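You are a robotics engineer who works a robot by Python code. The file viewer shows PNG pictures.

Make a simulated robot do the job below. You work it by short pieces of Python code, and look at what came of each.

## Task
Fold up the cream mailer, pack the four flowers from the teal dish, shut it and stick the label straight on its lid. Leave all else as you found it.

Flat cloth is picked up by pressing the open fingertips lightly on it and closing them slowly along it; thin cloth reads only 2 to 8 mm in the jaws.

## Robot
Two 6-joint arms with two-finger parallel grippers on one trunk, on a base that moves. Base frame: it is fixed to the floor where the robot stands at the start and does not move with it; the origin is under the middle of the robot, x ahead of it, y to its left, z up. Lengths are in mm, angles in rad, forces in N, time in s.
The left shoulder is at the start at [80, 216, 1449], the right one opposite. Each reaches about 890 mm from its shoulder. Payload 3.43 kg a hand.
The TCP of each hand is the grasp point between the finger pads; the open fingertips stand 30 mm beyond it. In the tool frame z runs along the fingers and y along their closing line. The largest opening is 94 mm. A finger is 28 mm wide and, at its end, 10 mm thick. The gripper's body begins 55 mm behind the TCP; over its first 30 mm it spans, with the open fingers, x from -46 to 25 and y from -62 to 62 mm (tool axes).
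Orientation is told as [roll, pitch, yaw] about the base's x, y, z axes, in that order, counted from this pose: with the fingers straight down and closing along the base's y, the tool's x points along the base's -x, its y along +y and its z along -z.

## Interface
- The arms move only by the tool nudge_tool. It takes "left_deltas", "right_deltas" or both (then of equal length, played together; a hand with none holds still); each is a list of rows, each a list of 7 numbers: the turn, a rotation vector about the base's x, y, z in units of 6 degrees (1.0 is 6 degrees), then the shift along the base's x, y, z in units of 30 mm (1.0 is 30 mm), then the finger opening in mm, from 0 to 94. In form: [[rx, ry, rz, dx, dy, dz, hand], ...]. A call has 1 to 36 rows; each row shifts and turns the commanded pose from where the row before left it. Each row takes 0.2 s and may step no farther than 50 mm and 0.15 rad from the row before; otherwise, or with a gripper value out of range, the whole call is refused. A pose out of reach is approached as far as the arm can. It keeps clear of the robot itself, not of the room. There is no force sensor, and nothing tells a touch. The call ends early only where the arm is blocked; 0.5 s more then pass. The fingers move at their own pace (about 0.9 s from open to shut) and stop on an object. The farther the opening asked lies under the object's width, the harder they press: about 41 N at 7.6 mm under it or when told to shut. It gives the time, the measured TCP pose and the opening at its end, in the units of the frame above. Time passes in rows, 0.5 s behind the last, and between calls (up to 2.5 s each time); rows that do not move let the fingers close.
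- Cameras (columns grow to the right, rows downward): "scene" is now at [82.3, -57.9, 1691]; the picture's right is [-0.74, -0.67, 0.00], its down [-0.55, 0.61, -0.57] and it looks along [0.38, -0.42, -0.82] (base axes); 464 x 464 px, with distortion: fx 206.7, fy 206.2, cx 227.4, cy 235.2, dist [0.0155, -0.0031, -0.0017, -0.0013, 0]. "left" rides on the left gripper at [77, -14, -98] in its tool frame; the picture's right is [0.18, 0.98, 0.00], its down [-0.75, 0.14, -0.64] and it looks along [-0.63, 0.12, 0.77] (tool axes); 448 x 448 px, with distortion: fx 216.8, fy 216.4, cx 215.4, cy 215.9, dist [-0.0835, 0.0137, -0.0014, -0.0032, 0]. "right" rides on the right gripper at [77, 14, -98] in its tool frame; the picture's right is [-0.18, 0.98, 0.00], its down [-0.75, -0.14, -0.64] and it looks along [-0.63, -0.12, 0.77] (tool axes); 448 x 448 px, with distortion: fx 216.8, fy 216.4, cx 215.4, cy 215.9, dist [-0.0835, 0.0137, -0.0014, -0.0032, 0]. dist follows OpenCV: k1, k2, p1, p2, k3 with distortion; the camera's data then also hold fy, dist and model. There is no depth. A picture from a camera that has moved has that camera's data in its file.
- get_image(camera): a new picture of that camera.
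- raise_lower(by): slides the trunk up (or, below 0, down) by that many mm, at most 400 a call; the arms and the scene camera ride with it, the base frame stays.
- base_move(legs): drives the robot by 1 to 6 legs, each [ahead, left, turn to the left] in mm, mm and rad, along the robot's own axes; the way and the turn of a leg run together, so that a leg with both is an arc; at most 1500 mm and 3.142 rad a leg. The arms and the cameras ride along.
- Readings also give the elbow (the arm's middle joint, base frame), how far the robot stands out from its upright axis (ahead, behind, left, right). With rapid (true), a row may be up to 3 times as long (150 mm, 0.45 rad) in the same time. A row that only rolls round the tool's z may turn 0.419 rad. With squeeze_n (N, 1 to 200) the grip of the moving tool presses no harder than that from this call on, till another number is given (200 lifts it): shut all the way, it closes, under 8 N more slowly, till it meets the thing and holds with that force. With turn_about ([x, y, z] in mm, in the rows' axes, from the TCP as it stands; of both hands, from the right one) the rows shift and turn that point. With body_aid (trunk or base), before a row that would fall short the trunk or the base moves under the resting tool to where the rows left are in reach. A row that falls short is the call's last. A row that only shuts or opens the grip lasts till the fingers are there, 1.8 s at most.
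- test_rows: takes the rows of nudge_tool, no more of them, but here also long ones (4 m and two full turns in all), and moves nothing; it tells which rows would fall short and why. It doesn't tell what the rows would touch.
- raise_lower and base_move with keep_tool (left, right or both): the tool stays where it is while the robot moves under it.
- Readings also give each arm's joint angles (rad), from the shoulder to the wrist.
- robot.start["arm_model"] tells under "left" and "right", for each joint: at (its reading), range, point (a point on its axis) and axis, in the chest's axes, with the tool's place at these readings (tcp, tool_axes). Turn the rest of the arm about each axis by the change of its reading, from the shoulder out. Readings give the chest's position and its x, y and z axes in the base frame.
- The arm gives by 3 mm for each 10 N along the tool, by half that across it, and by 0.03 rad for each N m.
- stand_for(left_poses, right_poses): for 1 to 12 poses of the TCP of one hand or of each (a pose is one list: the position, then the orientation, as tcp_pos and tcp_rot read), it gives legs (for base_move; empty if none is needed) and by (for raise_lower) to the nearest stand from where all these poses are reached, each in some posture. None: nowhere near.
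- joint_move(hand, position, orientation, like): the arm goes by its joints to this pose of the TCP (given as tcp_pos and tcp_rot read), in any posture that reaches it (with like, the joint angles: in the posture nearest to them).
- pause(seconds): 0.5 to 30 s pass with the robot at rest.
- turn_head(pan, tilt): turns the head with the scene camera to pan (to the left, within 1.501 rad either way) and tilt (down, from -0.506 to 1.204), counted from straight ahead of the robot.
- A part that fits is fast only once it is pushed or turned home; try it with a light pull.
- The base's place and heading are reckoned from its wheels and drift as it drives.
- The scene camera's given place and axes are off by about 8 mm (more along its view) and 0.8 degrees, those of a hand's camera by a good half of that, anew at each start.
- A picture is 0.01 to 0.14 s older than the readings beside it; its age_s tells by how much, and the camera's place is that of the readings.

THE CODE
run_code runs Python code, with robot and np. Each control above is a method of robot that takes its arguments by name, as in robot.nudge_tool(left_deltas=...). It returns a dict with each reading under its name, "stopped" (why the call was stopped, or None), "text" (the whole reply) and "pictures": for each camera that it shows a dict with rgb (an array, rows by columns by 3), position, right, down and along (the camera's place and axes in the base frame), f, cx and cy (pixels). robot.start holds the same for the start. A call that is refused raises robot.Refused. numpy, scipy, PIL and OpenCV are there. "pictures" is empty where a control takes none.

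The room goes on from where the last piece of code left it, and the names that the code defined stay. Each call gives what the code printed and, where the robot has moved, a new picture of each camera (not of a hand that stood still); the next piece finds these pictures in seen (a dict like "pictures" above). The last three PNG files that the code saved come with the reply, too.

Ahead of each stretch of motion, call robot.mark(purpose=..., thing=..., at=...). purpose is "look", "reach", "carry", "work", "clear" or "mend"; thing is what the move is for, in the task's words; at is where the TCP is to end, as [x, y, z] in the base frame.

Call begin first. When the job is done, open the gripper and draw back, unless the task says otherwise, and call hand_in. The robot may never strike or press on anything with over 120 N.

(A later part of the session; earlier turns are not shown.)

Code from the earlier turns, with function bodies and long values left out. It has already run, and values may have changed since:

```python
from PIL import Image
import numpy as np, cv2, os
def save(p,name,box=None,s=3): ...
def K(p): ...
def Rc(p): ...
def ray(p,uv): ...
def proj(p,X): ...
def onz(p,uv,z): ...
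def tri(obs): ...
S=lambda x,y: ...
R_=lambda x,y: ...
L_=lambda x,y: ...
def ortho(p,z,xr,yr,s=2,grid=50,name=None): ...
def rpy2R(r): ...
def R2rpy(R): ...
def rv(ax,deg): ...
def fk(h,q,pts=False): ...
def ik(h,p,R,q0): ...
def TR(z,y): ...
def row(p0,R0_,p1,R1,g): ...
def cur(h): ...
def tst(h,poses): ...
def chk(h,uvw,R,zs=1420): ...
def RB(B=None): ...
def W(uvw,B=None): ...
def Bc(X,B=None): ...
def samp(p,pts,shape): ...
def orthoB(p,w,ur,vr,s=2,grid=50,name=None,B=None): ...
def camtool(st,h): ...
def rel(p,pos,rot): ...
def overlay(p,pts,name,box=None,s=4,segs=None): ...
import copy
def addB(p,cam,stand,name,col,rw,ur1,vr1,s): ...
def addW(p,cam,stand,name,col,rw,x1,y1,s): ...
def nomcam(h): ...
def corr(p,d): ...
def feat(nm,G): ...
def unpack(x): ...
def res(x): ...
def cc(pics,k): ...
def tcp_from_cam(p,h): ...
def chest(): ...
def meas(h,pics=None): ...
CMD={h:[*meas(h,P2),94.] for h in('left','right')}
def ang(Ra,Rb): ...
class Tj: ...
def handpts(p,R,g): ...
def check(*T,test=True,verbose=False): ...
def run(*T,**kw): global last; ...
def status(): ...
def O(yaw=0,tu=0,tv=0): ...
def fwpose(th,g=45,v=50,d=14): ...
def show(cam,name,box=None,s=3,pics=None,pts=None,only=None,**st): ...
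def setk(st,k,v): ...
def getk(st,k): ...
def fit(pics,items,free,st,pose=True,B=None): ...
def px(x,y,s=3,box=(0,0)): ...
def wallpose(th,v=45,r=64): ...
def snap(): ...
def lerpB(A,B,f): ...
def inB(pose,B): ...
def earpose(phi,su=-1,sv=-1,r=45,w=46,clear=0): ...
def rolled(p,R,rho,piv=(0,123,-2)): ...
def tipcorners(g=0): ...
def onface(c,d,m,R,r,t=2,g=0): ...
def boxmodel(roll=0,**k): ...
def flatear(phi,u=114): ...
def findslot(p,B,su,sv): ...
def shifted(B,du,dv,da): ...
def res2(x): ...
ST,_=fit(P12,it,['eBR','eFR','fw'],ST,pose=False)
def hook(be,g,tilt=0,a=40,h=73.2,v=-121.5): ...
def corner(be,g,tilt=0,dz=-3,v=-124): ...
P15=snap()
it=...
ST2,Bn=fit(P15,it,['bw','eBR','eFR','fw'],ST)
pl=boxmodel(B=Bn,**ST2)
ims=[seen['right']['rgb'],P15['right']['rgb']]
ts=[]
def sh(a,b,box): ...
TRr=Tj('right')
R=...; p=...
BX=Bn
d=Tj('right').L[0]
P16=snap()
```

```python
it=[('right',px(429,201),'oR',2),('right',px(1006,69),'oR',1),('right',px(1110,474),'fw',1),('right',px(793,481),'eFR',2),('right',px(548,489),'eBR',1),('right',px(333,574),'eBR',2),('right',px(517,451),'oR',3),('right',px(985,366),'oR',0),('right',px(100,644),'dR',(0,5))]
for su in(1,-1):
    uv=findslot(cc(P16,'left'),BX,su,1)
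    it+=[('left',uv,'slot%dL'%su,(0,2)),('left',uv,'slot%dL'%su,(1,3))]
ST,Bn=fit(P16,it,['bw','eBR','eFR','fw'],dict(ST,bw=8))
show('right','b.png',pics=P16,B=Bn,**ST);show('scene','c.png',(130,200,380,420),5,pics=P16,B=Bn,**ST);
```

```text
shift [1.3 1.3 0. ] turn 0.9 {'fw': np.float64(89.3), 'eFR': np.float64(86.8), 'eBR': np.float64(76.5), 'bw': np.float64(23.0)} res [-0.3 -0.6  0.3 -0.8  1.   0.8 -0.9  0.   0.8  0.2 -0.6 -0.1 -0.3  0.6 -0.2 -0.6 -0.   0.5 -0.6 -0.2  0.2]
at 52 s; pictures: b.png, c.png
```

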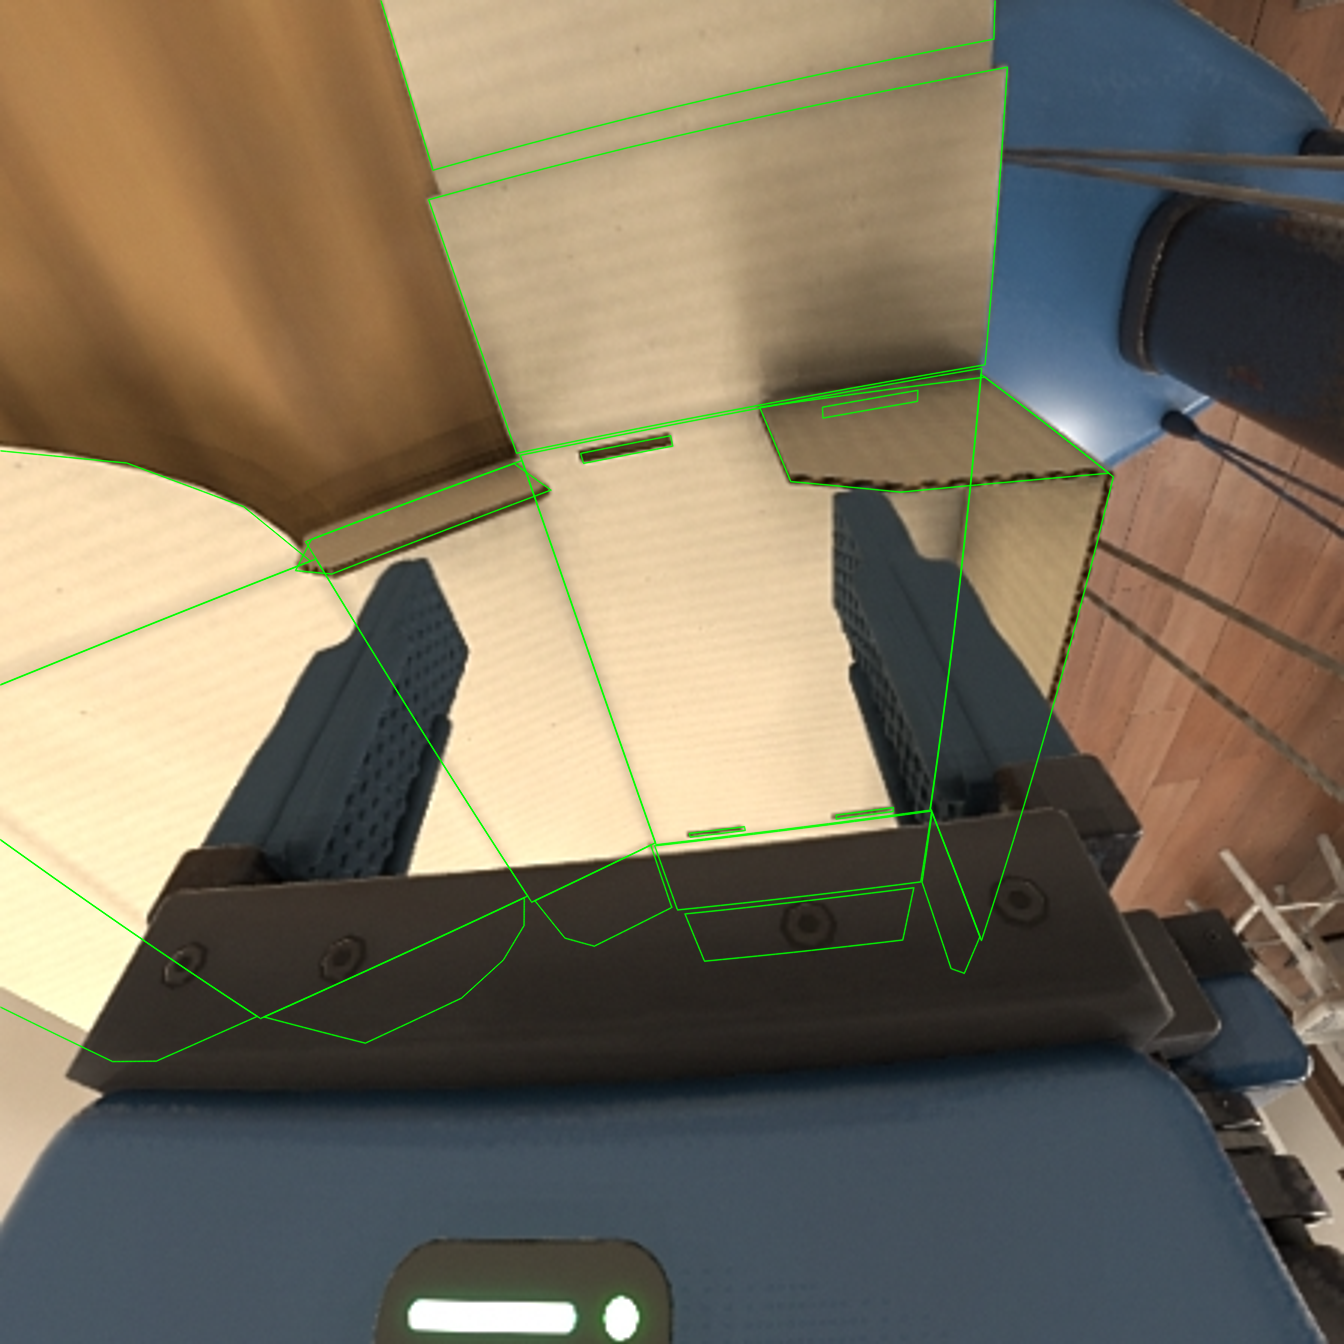

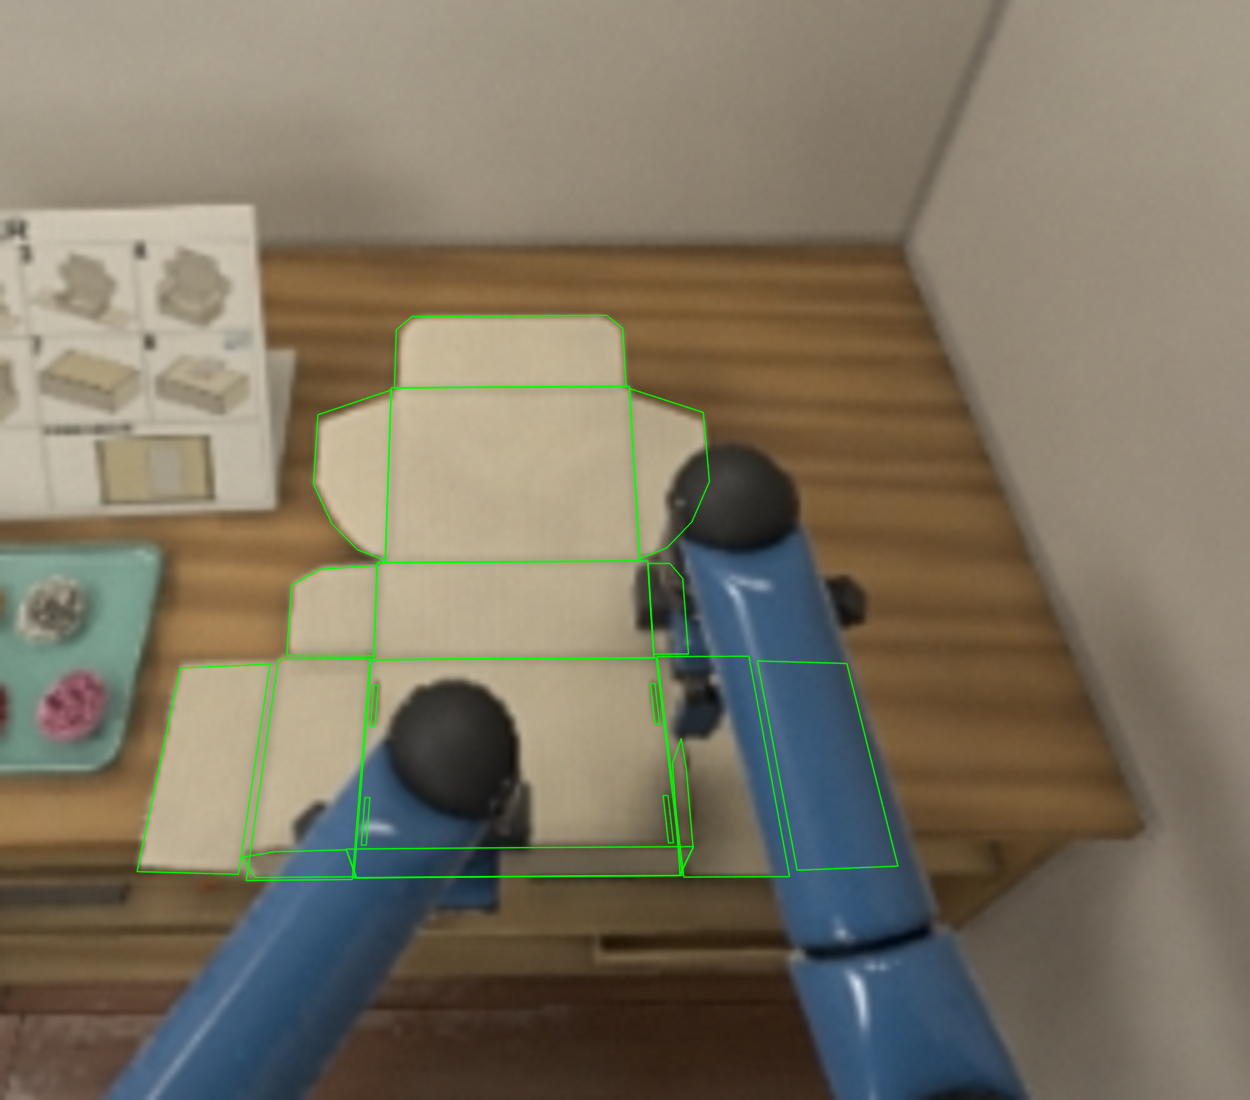

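```python
BX=Bn
TRr=Tj('right')
T=lambda u,w,v=-128,g=94:(np.array([u-g/2,v,w+30]),O(90),g)
TRr.via([T(110,100),T(135,84),T(138,64)],v=22)
for be,a,v in zip((23,28,35,42,49,55),(37,37,37.5,38,38.5,39),(-128,-128,-127.5,-127,-126.5,-126)): TRr.to(*hook(be,94,0,a=a,v=v),n=1)
check(TRr,test=False)
robot.mark(purpose='work',thing='cream mailer back wall',at=W(TRr.p).tolist())
run(TRr)
ST.update(bw=55,eBR=80)
P17=snap();show('right','b.png',pics=P17,**ST);
```

```text
rows 10
right ik err 0.0 maxdq 0.09 q6 -1.83..-1.69 q7 -1.41..-1.36 elbow min 1.50 step 21 0.013  minv(wrist/elbow) -188 low 62.7
hand gap 74 at row 0
t 54.2 chest z 1448.8
left at [-81.1  40.2  69.2] dev [-0.9  0.   2.2] rot dev [-0.003 -0.003 -0.001] open 6.7
right at [  42.1 -124.8  114.1] dev [0.  1.2 1.7] rot dev [-0.001 -0.003  0.003] open 93.8
at 54 s; pictures: scene, right, b.png
```

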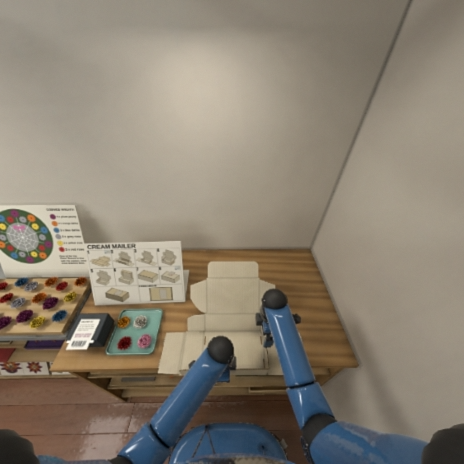

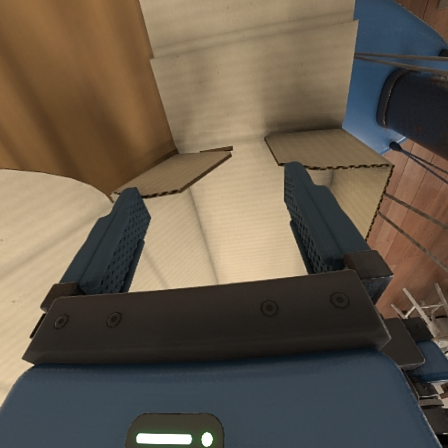

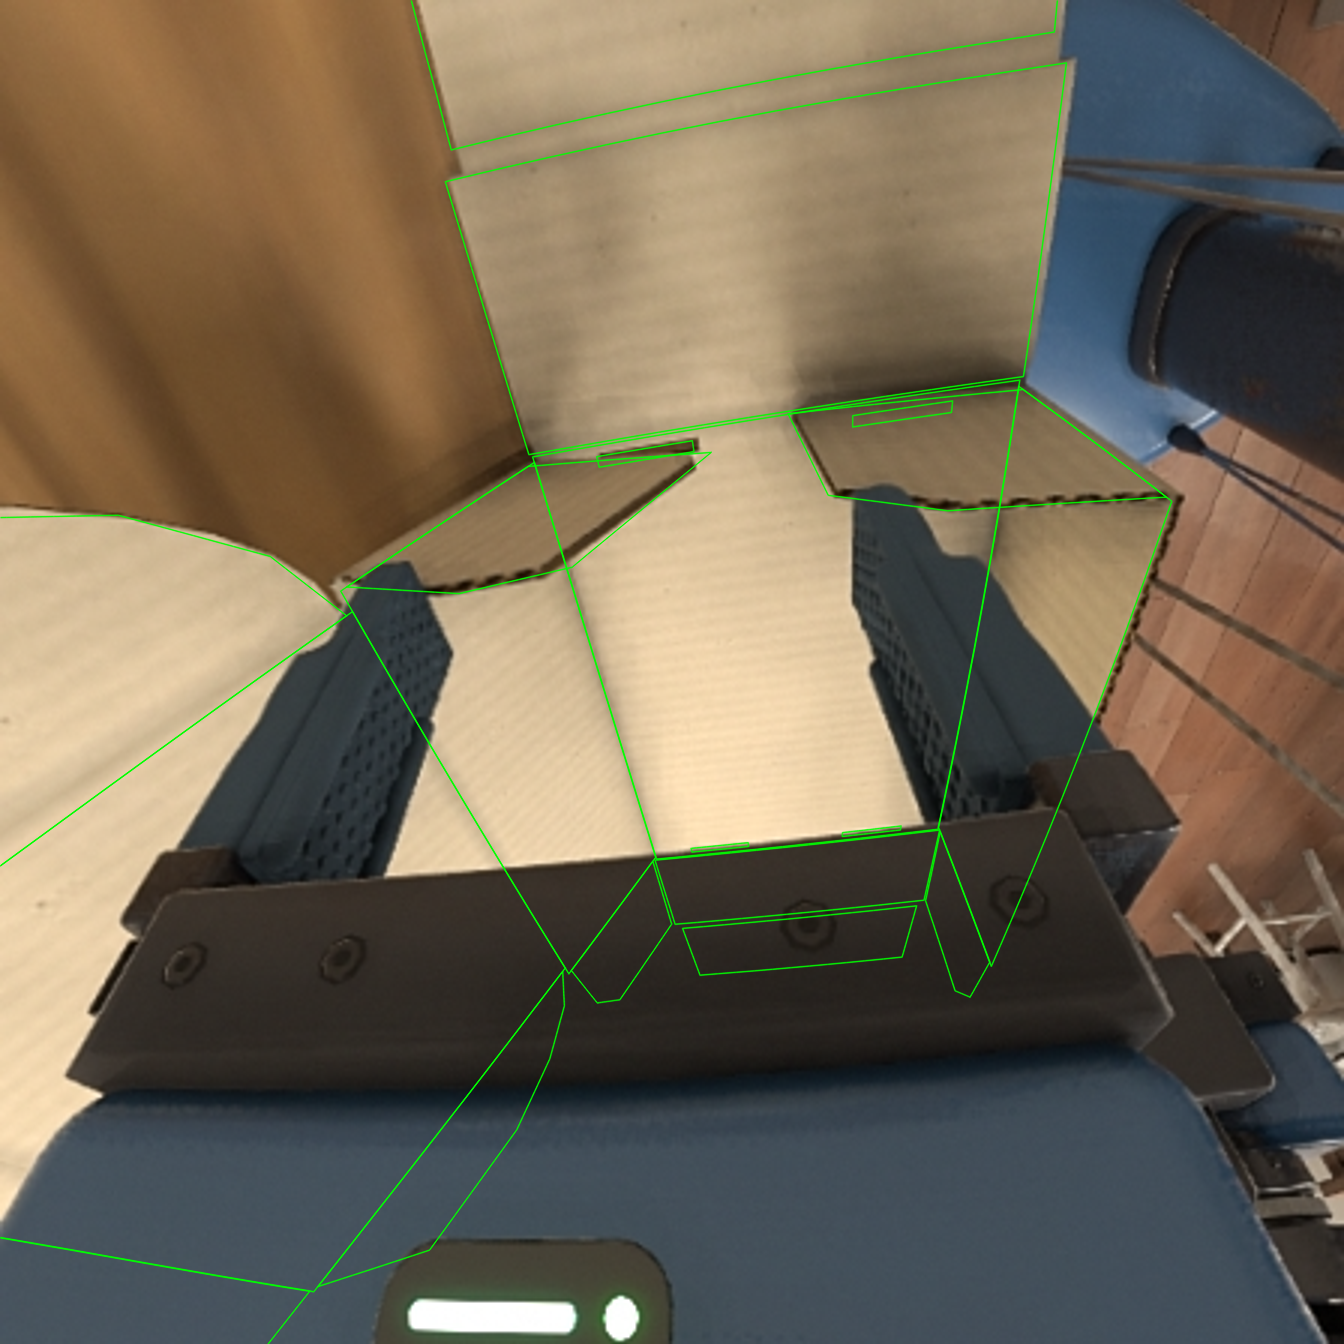

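```python
TRr=Tj('right')
for be,g,tl,a,v in zip((60,66,72,78),(89,84,80,80),(1.5,3,3,3),(39.3,39.7,40,40.5),(-125.5,-125,-124.5,-124)): TRr.to(*hook(be,g,tl,a=a,v=v),n=1)
robot.mark(purpose='work',thing='cream mailer back wall',at=W(hook(90,80)[0]).tolist())
run(TRr)
if (meas('right')[0]-CMD['right'][0])[2]<5.5:
    TRr=Tj('right')
    for be,g,tl,a,v,h in zip((83,88,90),(80,80,80),(3,2.5,0),(41,41.5,41.5),(-123,-122,-122),(73,72.5,71.5)): TRr.to(*hook(be,g,tl,a=a,v=v,h=h),n=1)
    run(TRr)
ST.update(bw=89,eBR=84)
P18=snap();show('right','b.png',pics=P18,**ST);
```

```text
t 55.4 chest z 1448.7
left at [-81.1  40.2  69.2] dev [-0.9  0.   2.2] rot dev [-0.003 -0.003 -0.001] open 6.7
right at [  16.3 -123.8  114.4] dev [0.1 0.2 2.3] rot dev [-0.001 -0.008  0.006] open 80.2
t 56.2 chest z 1447.4
left at [-81.4  40.9  68.3] dev [-1.2  0.8  1.3] rot dev [-0.004 -0.009 -0.001] open 6.7
right at [  -3.  -120.7  104.9] dev [-0.5  1.3  3.4] rot dev [-0.006 -0.001  0.002] open 80.2
at 56 s; pictures: scene, right, b.png
```

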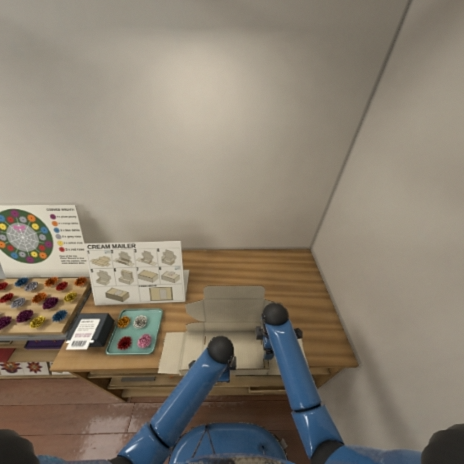

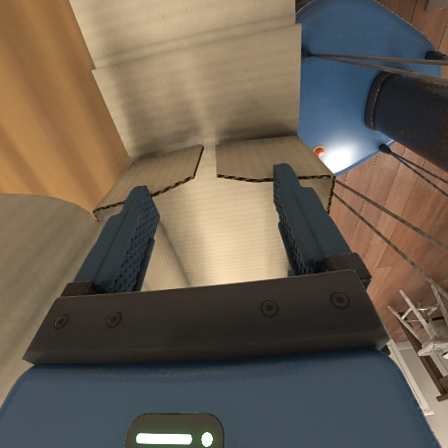

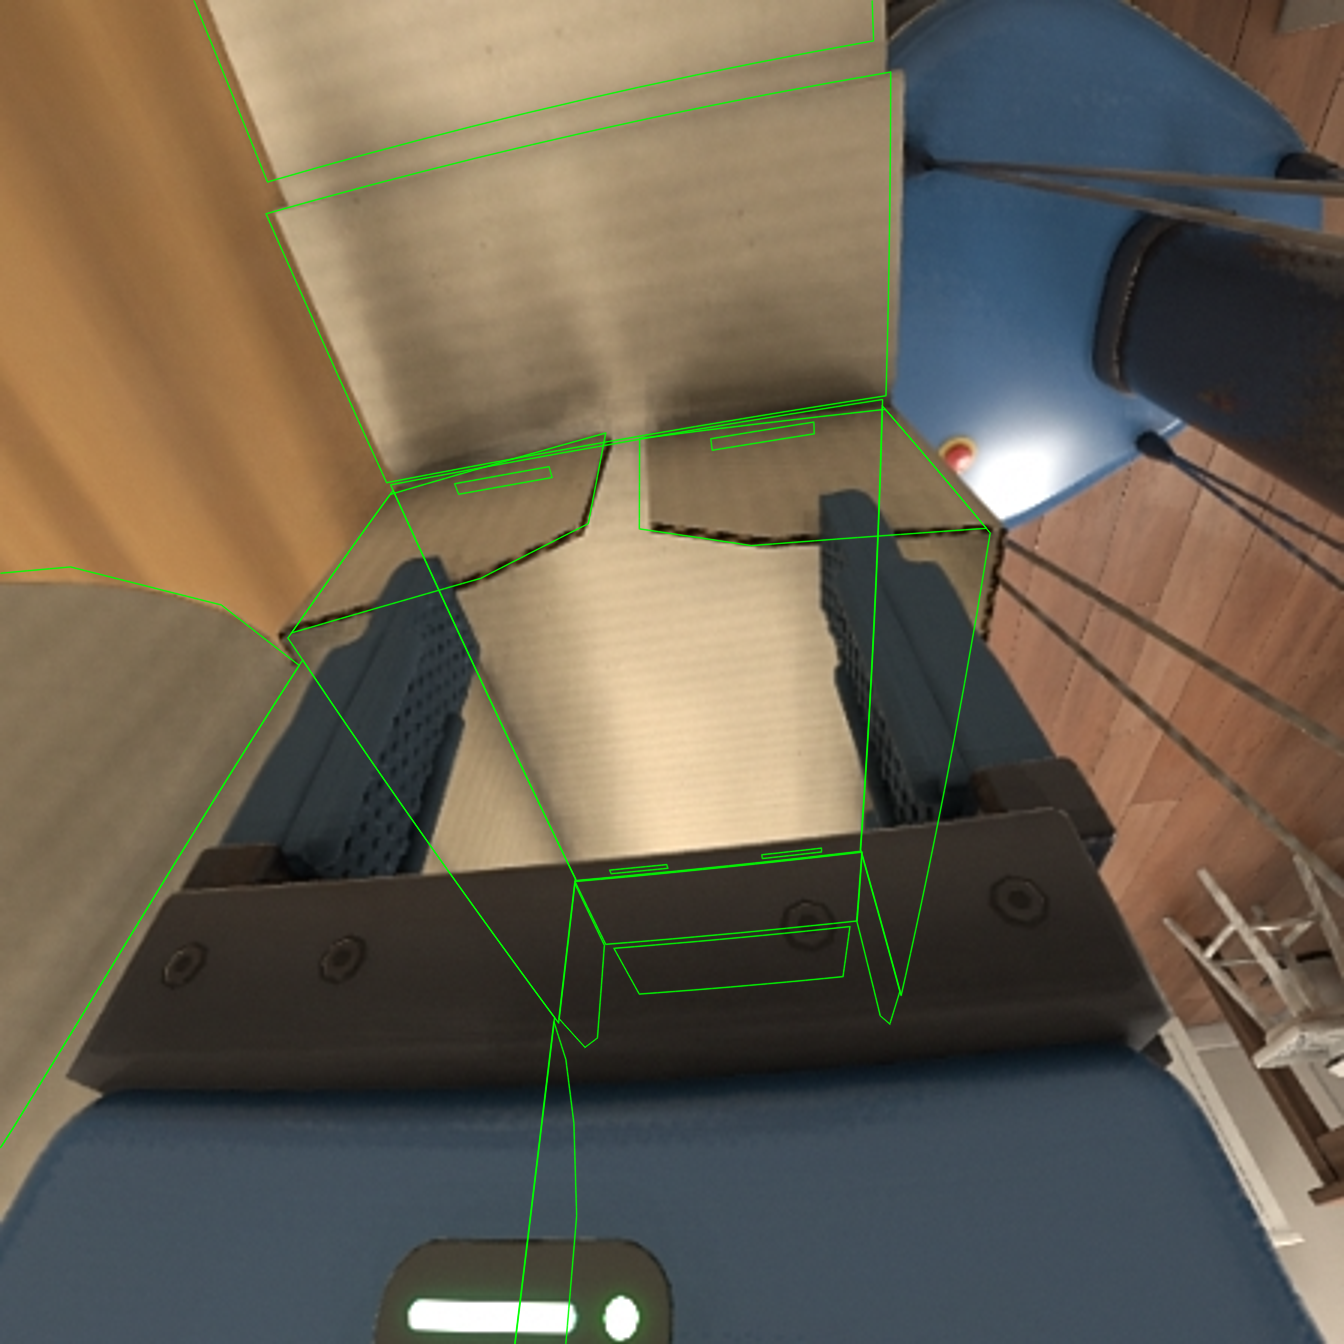

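```python
it=[('right',px(275,212),'oR',2),('right',px(903,72),'oR',1),('right',px(1003,531),'fw',1),('right',px(652,527),'eFR',2),('right',px(608,441),'eBR',1),('right',px(584,532),'eBR',2),('right',px(281,635),'eBR',4),('right',px(387,484),'oR',3),('right',px(898,397),'oR',0)]
def slotitems(pics,cam,B=None):
    out=[]
    for su in(1,-1):
        for sv in(1,-1):
            uv=findslot(cc(pics,cam),B or BX,su,sv)
            if uv is not None:
                k='slot%d%s'%(su,'L' if sv>0 else 'R');out+=[(cam,uv,k,(0,2)),(cam,uv,k,(1,3))]
    return out
ST,Bn=fit(P18,it+slotitems(P18,'left'),['bw','eBR','eFR','fw'],ST);BX=Bn
def boxgrid(x,y,z,st=6):
    g=[np.linspace(a,b,max(2,int(abs(b-a)/st)+1)) for a,b in(x,y,z)]
    X=np.array(np.meshgrid(*g)).reshape(3,-1).T
    on=np.zeros(len(X),bool)
    for i,(a,b) in enumerate((x,y,z)): on|=(X[:,i]==a)|(X[:,i]==b)
    return X[on]
BODY=np.vstack([boxgrid((-46,25),(-62,62),(-55,-85)),boxgrid((-46,32),(-48,48),(-85,-135),8),boxgrid((55,100),(-35,35),(-82,-122),8),boxgrid((25,60),(-15,15),(-120,-140),8),boxgrid((-38,38),(-38,38),(-135,-250),10)])
FING=np.vstack([boxgrid((-13.5,13.5),(0,9),(29,3),4),boxgrid((-14,14),(0,14),(3,-55),5)])
def hand_cloud(p,R,g):
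    F=FING+[0,g/2,0];return np.vstack([F,F*[1,-1,1]])@R.T+p,BODY@R.T+p
def polydist(X,q):
    n=np.cross(q[1]-q[0],q[2]-q[1]);n/=np.linalg.norm(n);h=(X-q[0])@n;ins=np.ones(len(X),bool);d=np.full(len(X),1e9)
    for i in range(len(q)):
        a,b=q[i],q[(i+1)%len(q)];e=b-a;ins&=np.cross(e,X-a)@n>=0
        t=np.clip((X-a)@e/(e@e),0,1);d=np.minimum(d,np.linalg.norm(X-a-t[:,None]*e,axis=1))
    return np.where(ins,np.abs(h),d).min()
def clear(T,states,lim=12,skip=(),rows=None):
    for i,x in enumerate(T.L):
        if rows and i not in rows: continue
        st=states[min(i,len(states)-1)] if isinstance(states,list) else states
        F,Bd=hand_cloud(*x);out=[]
        for k,q in boxmodel(**st).items():
            if k.startswith('slot') or k in skip: continue
            q=Bc(q)
            for nm,X in(('f',F),('B',Bd)):
                d=polydist(X,q)
                if d<lim: out.append('%s-%s %.0f'%(nm,k,d))
        if out: print(i,x[0].round(),', '.join(out))
def earpush(phi,su,sv,R,r=54,w=38,clr=0):
    a=np.radians(phi);d=np.array([-su*np.sin(a),sv*np.cos(a),0]);m=np.array([su*np.cos(a),sv*np.sin(a),0])
    F=hand_cloud(-30*R[:,2],R,0)[0];F=F[F[:,2]+w<70]
    s=-(F@m).min()+1.5+clr
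    return np.array([su*79,sv*120,w])+r*d+s*m-30*R[:,2],R
TL=Tj('left');TRr=Tj('right')
TL.wait(2,24);TRr.wait(1)
p0=TRr.p
for dv,g,dz in((8,83,0),(14,87,-1),(20,91,-3),(20,91,-4.5)): TRr.to(p0+[0,dv,dz],None,g,n=1)
RL=O(-90)
TL.via([(TL.p+[-2,0,35],RL),([-98,95,120],RL,0),([-112,165,95],RL),earpush(0,-1,1,RL,w=22,clr=10)],v=32)
S=[dict(ST)]*(len(TL)+1)
for ph in(8,28,48,68,88,108,128,146,161,170,173):
    TL.to(*earpush(ph,-1,1,RL,w=22),n=1);S.append(dict(ST,eFL=ph))
TL.wait(3);S+=[S[-1]]*3
def RBk(ph): return O(-90,np.interp(ph,[0,45,90,170],[0,10,22,32]),np.interp(ph,[0,45,90,170],[-35,-30,-15,0]))
TL.via([earpush(130,-1,1,RL,w=24,clr=3),earpush(88,-1,1,O(-90,0,-5),w=26,clr=10),([20,215,60],O(-90,0,-20)),([75,245,62],RBk(0)),([112,225,62],RBk(0)),earpush(0,1,1,RBk(0),clr=10)],v=35)
S+=[dict(ST,eFL=88)]*(len(TL)+1-len(S));n1=len(TL)
check(TL,TRr);clear(TL,S,10)
T2=copy.deepcopy(TL);S2=S[:]
for ph in(5,20,36,53,70,88,106,124,142,158,169,173):
    T2.to(*earpush(ph,1,1,RBk(ph)),n=1);S2.append(dict(ST,eFL=88,eBL=ph))
clear(T2,S2,14,rows=range(n1,99));check(T2,test=False)
```

```text
shift [-1.7 -0.3  0. ] turn -0.3 {'fw': np.float64(88.7), 'eFR': np.float64(86.8), 'eBR': np.float64(84.6), 'bw': np.float64(85.8)} res [-0.6 -1.3 -0.5 -0.6  0.3 -0.  -0.4  0.1  1.1 -1.  -0.6  0.7  0.6 -1.4  1.6 -1.6 -1.7 -0.9  2.1 -1.8 -2.2  2.4]
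rows 33
left ik err 0.0 maxdq 0.17 q6 -1.82..-1.57 q7 -1.88..-0.90 elbow min 1.13 step 38 0.123  minv(wrist/elbow) 40 low 22.0
right ik err 0.0 maxdq 0.02 q6 -1.77..-1.75 q7 -1.35..-1.29 elbow min 1.80 step 8 0.000  minv(wrist/elbow) -194 low 67.0
hand gap 57 at row 3
every row is in reach
0 [-79.  40.  67.] f-fw 2
4 [-87.  57. 113.] f-fw 7
9 [-104.  174.   52.] f-eFL 10
10 [-89. 176.  52.] f-eFL 0
11 [-72. 177.  52.] f-eFL 0
12 [-53. 172.  52.] f-eFL 0
13 [-36. 159.  52.] f-eFL 1
14 [-26. 138.  52.] f-eFL 1
15 [-22. 122.  52.] f-eFL 2
16 [-23. 103.  52.] f-eFL 2
17 [-31.  87.  52.] f-eFL 2
18 [-43.  75.  52.] f-eFL 3
19 [-52.  70.  52.] f-eFL 3
20 [-55.  68.  52.] f-eFL 3
21 [-55.  68.  52.] f-eFL 3
22 [-55.  68.  52.] f-eFL 3
23 [-55.  68.  52.] f-eFL 3
25 [-23. 118.  55.] f-eFL 0
33 [104. 191.  63.] f-eBL 7, B-dL 10
33 [104. 191.  63.] f-eBL 7, B-dL 10
34 [ 89. 192.  63.] f-eBL 2, B-dL 9
35 [ 73. 192.  63.] f-eBL 0, B-dL 8
36 [ 56. 188.  63.] f-eBL 0, B-dL 3
37 [ 40. 179.  64.] f-eBL 0, B-dL 1
38 [ 25. 165.  65.] f-eBL 1
39 [ 15. 145.  65.] f-eFL 11, f-eBL 1
40 [ 11. 126.  65.] f-eFL 3, f-eBL 2
41 [ 12. 107.  65.] f-eFL 3, B-eFL 9, f-eBL 3
42 [19. 89. 64.] B-eFL 7, f-eBL 4
43 [31. 76. 64.] f-eBL 4
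44 [42. 69. 63.] f-eBL 5
45 [46. 68. 63.] f-bw 13, f-eBL 5
rows 45
left ik err 0.0 maxdq 0.17 q6 -1.82..-1.09 q7 -1.88..-0.90 elbow min 1.13 step 38 0.134  minv(wrist/elbow) 40 low 22.0
hand gap 71 at row 0
at 56 s; pictures: scene
```

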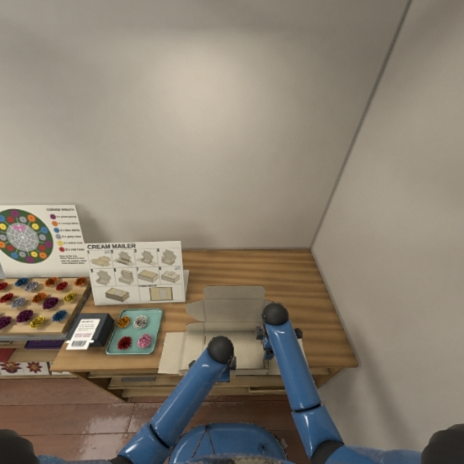

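```python
TL=Tj('left');TRr=Tj('right')
TL.wait(2,24);TRr.wait(1)
p0=TRr.p
for du,dv,g,dz in((-1,8,80,0),(-1.5,14,83,-1.5),(-2,20,86,-3.5),(-2,20,86,-5.5)): TRr.to(p0+[du,dv,dz],None,g,n=1)
def RBk(ph): return O(-90,np.interp(ph,[0,45,90,170],[4,16,24,30]),np.interp(ph,[0,45,70,110,170],[-42,-40,-30,-12,0]))
TL.via([(TL.p+[0,0,45],RL),([-45,120,125],O(-90,0,-12),0),([40,235,95],O(-90,2,-32)),([95,240,62],RBk(0)),earpush(0,1,1,RBk(0),clr=10)],v=38)
S=[dict(ST,bw=89)]*(len(TL)+1);n1=len(TL)
T2=copy.deepcopy(TL)
def backear(T,S):
    for ph in(5,20,36,53,70,88,106,124,142,158,168,172):
        T.to(*earpush(ph,1,1,RBk(ph),r=np.interp(ph,[0,90],[54,50])),n=1);S.append(dict(ST,bw=89,eBL=ph))
backear(T2,S)
clear(T2,S,12);check(T2,test=False);check(TL,TRr,test=False)
robot.mark(purpose='reach',thing='cream mailer left back ear',at=W(TL.p).tolist())
run(TL,TRr)
ST.update(bw=89,fw=89,eBR=118,eFR=118)
P19=snap();show('right','b.png',pics=P19,**ST);show('left','a.png',pics=P19,**ST);
```

```text
0 [-79.  40.  67.] f-fw 2
1 [-79.  40.  67.] f-fw 10
2 [-79.  40.  67.] f-fw 10
3 [-79.  40. 107.] f-fw 10
4 [-74.  52. 118.] f-fw 11
14 [ 89. 195.  60.] f-eBL 0
15 [ 72. 195.  60.] f-eBL 0
16 [ 53. 190.  60.] f-eBL 1
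17 [ 39. 181.  61.] f-eBL 1, B-dL 6
18 [ 26. 167.  62.] f-eBL 1
19 [ 17. 147.  63.] f-eBL 1
20 [ 14. 127.  64.] f-eBL 2
21 [ 15. 110.  64.] f-eBL 2
22 [22. 93. 64.] f-eBL 2
23 [33. 80. 64.] f-eBL 2
24 [42. 74. 64.] f-eBL 2
25 [47. 72. 64.] f-bw 11, B-lid 9, f-eBL 2
rows 25
left ik err 0.0 maxdq 0.25 q6 -1.78..-1.08 q7 -1.93..-0.90 elbow min 1.13 step 43 0.152  minv(wrist/elbow) 40 low 27.1
hand gap 71 at row 0
rows 13
left ik err 0.0 maxdq 0.25 q6 -1.78..-1.52 q7 -1.93..-0.90 elbow min 1.13 step 43 0.098  minv(wrist/elbow) 40 low 28.1
right ik err 0.0 maxdq 0.02 q6 -1.77..-1.75 q7 -1.35..-1.29 elbow min 1.80 step 8 0.000  minv(wrist/elbow) -194 low 66.0
hand gap 58 at row 3
t 59.9 chest z 1447.5
left at [106.5 194.2  59.9] dev [ 0.4  0.2 -0.3] rot dev [ 0.002 -0.     0.   ] open 0.2
right at [  -1.3 -100.1  104. ] dev [0.9 1.7 8. ] rot dev [-0.001 -0.004 -0.   ] open 85.4
at 60 s; pictures: scene, right, left, b.png, a.png
```

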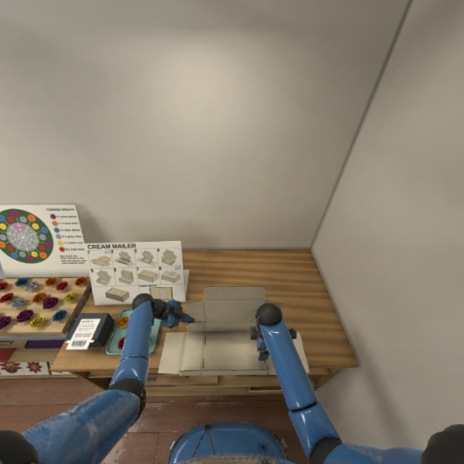

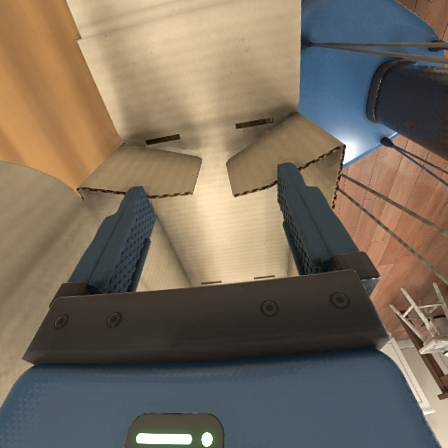

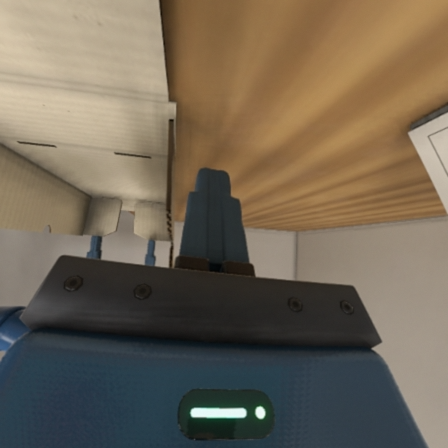

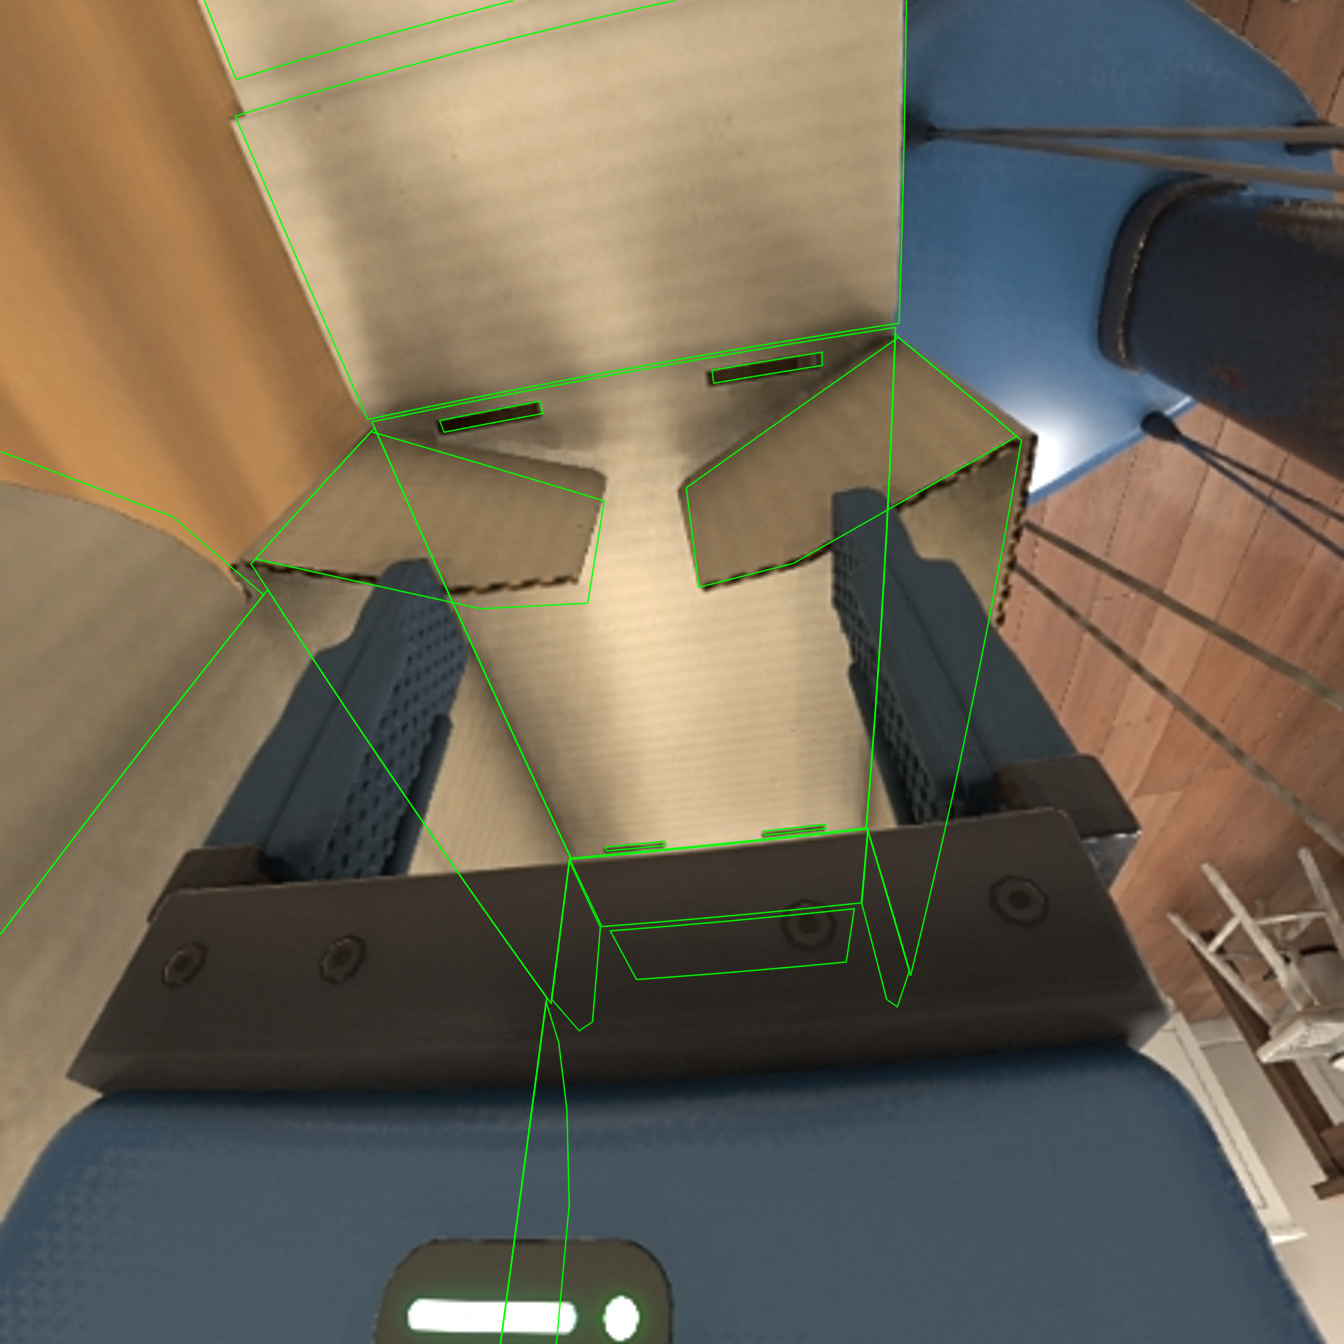

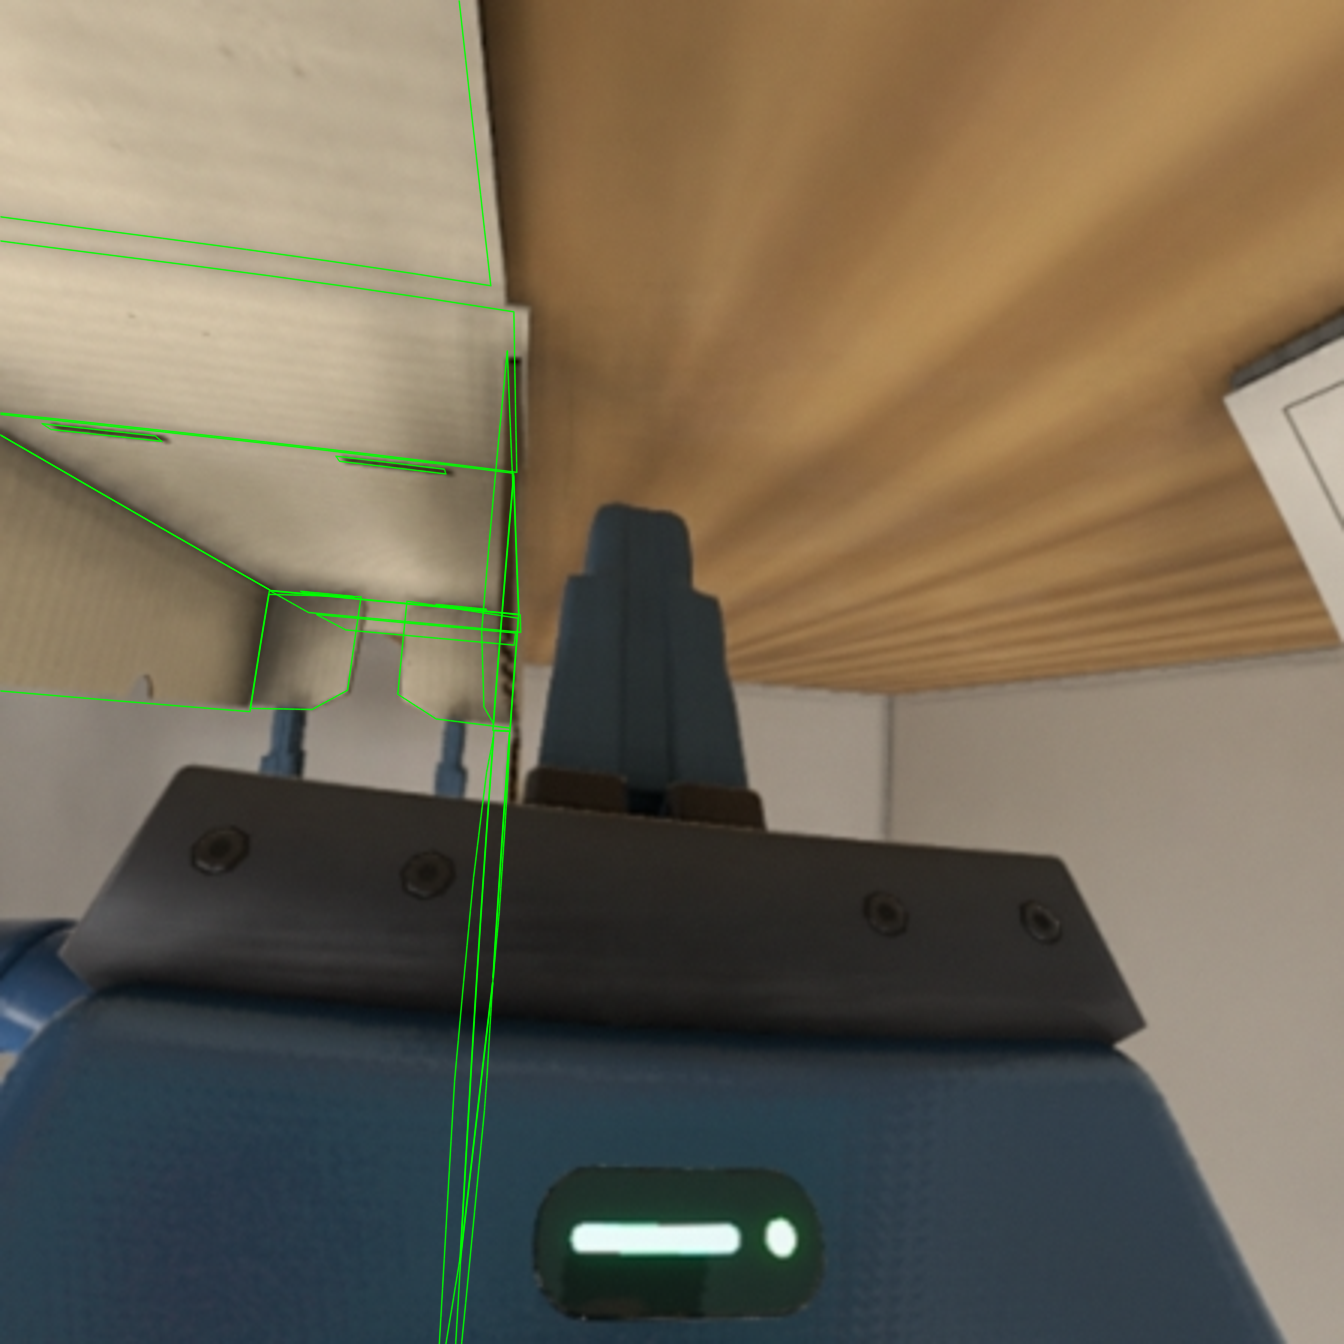

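```python
ST.update(bw=87,fw=87.5,eBR=112)
TL=Tj('left');S=[dict(ST)]
for ph in(5,20,34,48,62,76,92,108,125,142,158,168,172):
    p,R=earpush(ph,1,1,RBk(ph),r=np.interp(ph,[0,90],[54,50]));TL.to(p+[2,0,0],R,n=1);S.append(dict(ST,eBL=ph))
TL.wait(3)
TL.via([earpush(135,1,1,O(-90,24,-3),r=50,clr=3),earpush(90,1,1,O(-90,16,-6),r=50,clr=12,w=42),([-45,178,118],O(-90,6,-3)),([-100,178,116],RL),earpush(0,-1,1,RL,w=22,clr=12)],v=32)
S+=[dict(ST,eBL=172)]*3+[dict(ST,eBL=88)]*30
check(TL,test=False);clear(TL,S,8,skip=('eBL',))
robot.mark(purpose='work',thing='cream mailer left back ear',at=W(TL.p).tolist())
run(TL)
ST.update(eBL=88)
P20=snap();show('right','b.png',pics=P20,**ST);show('left','a.png',pics=P20,**ST);
```

```text
rows 26
left ik err 0.0 maxdq 0.21 q6 -1.78..-1.08 q7 -1.85..-0.97 elbow min 1.15 step 41 0.134  minv(wrist/elbow) 72 low 22.0
hand gap 81 at row 13
t 65.5 chest z 1447.6
left at [-108.9  175.4   50.8] dev [-2.4  1.4 -1.2] rot dev [0.001 0.    0.002] open 0.2
right at [ -1.6 -99.8 103.7] dev [0.7 1.9 7.7] rot dev [-0.001 -0.006 -0.002] open 85.4
at 65 s; pictures: scene, left, b.png, a.png
```

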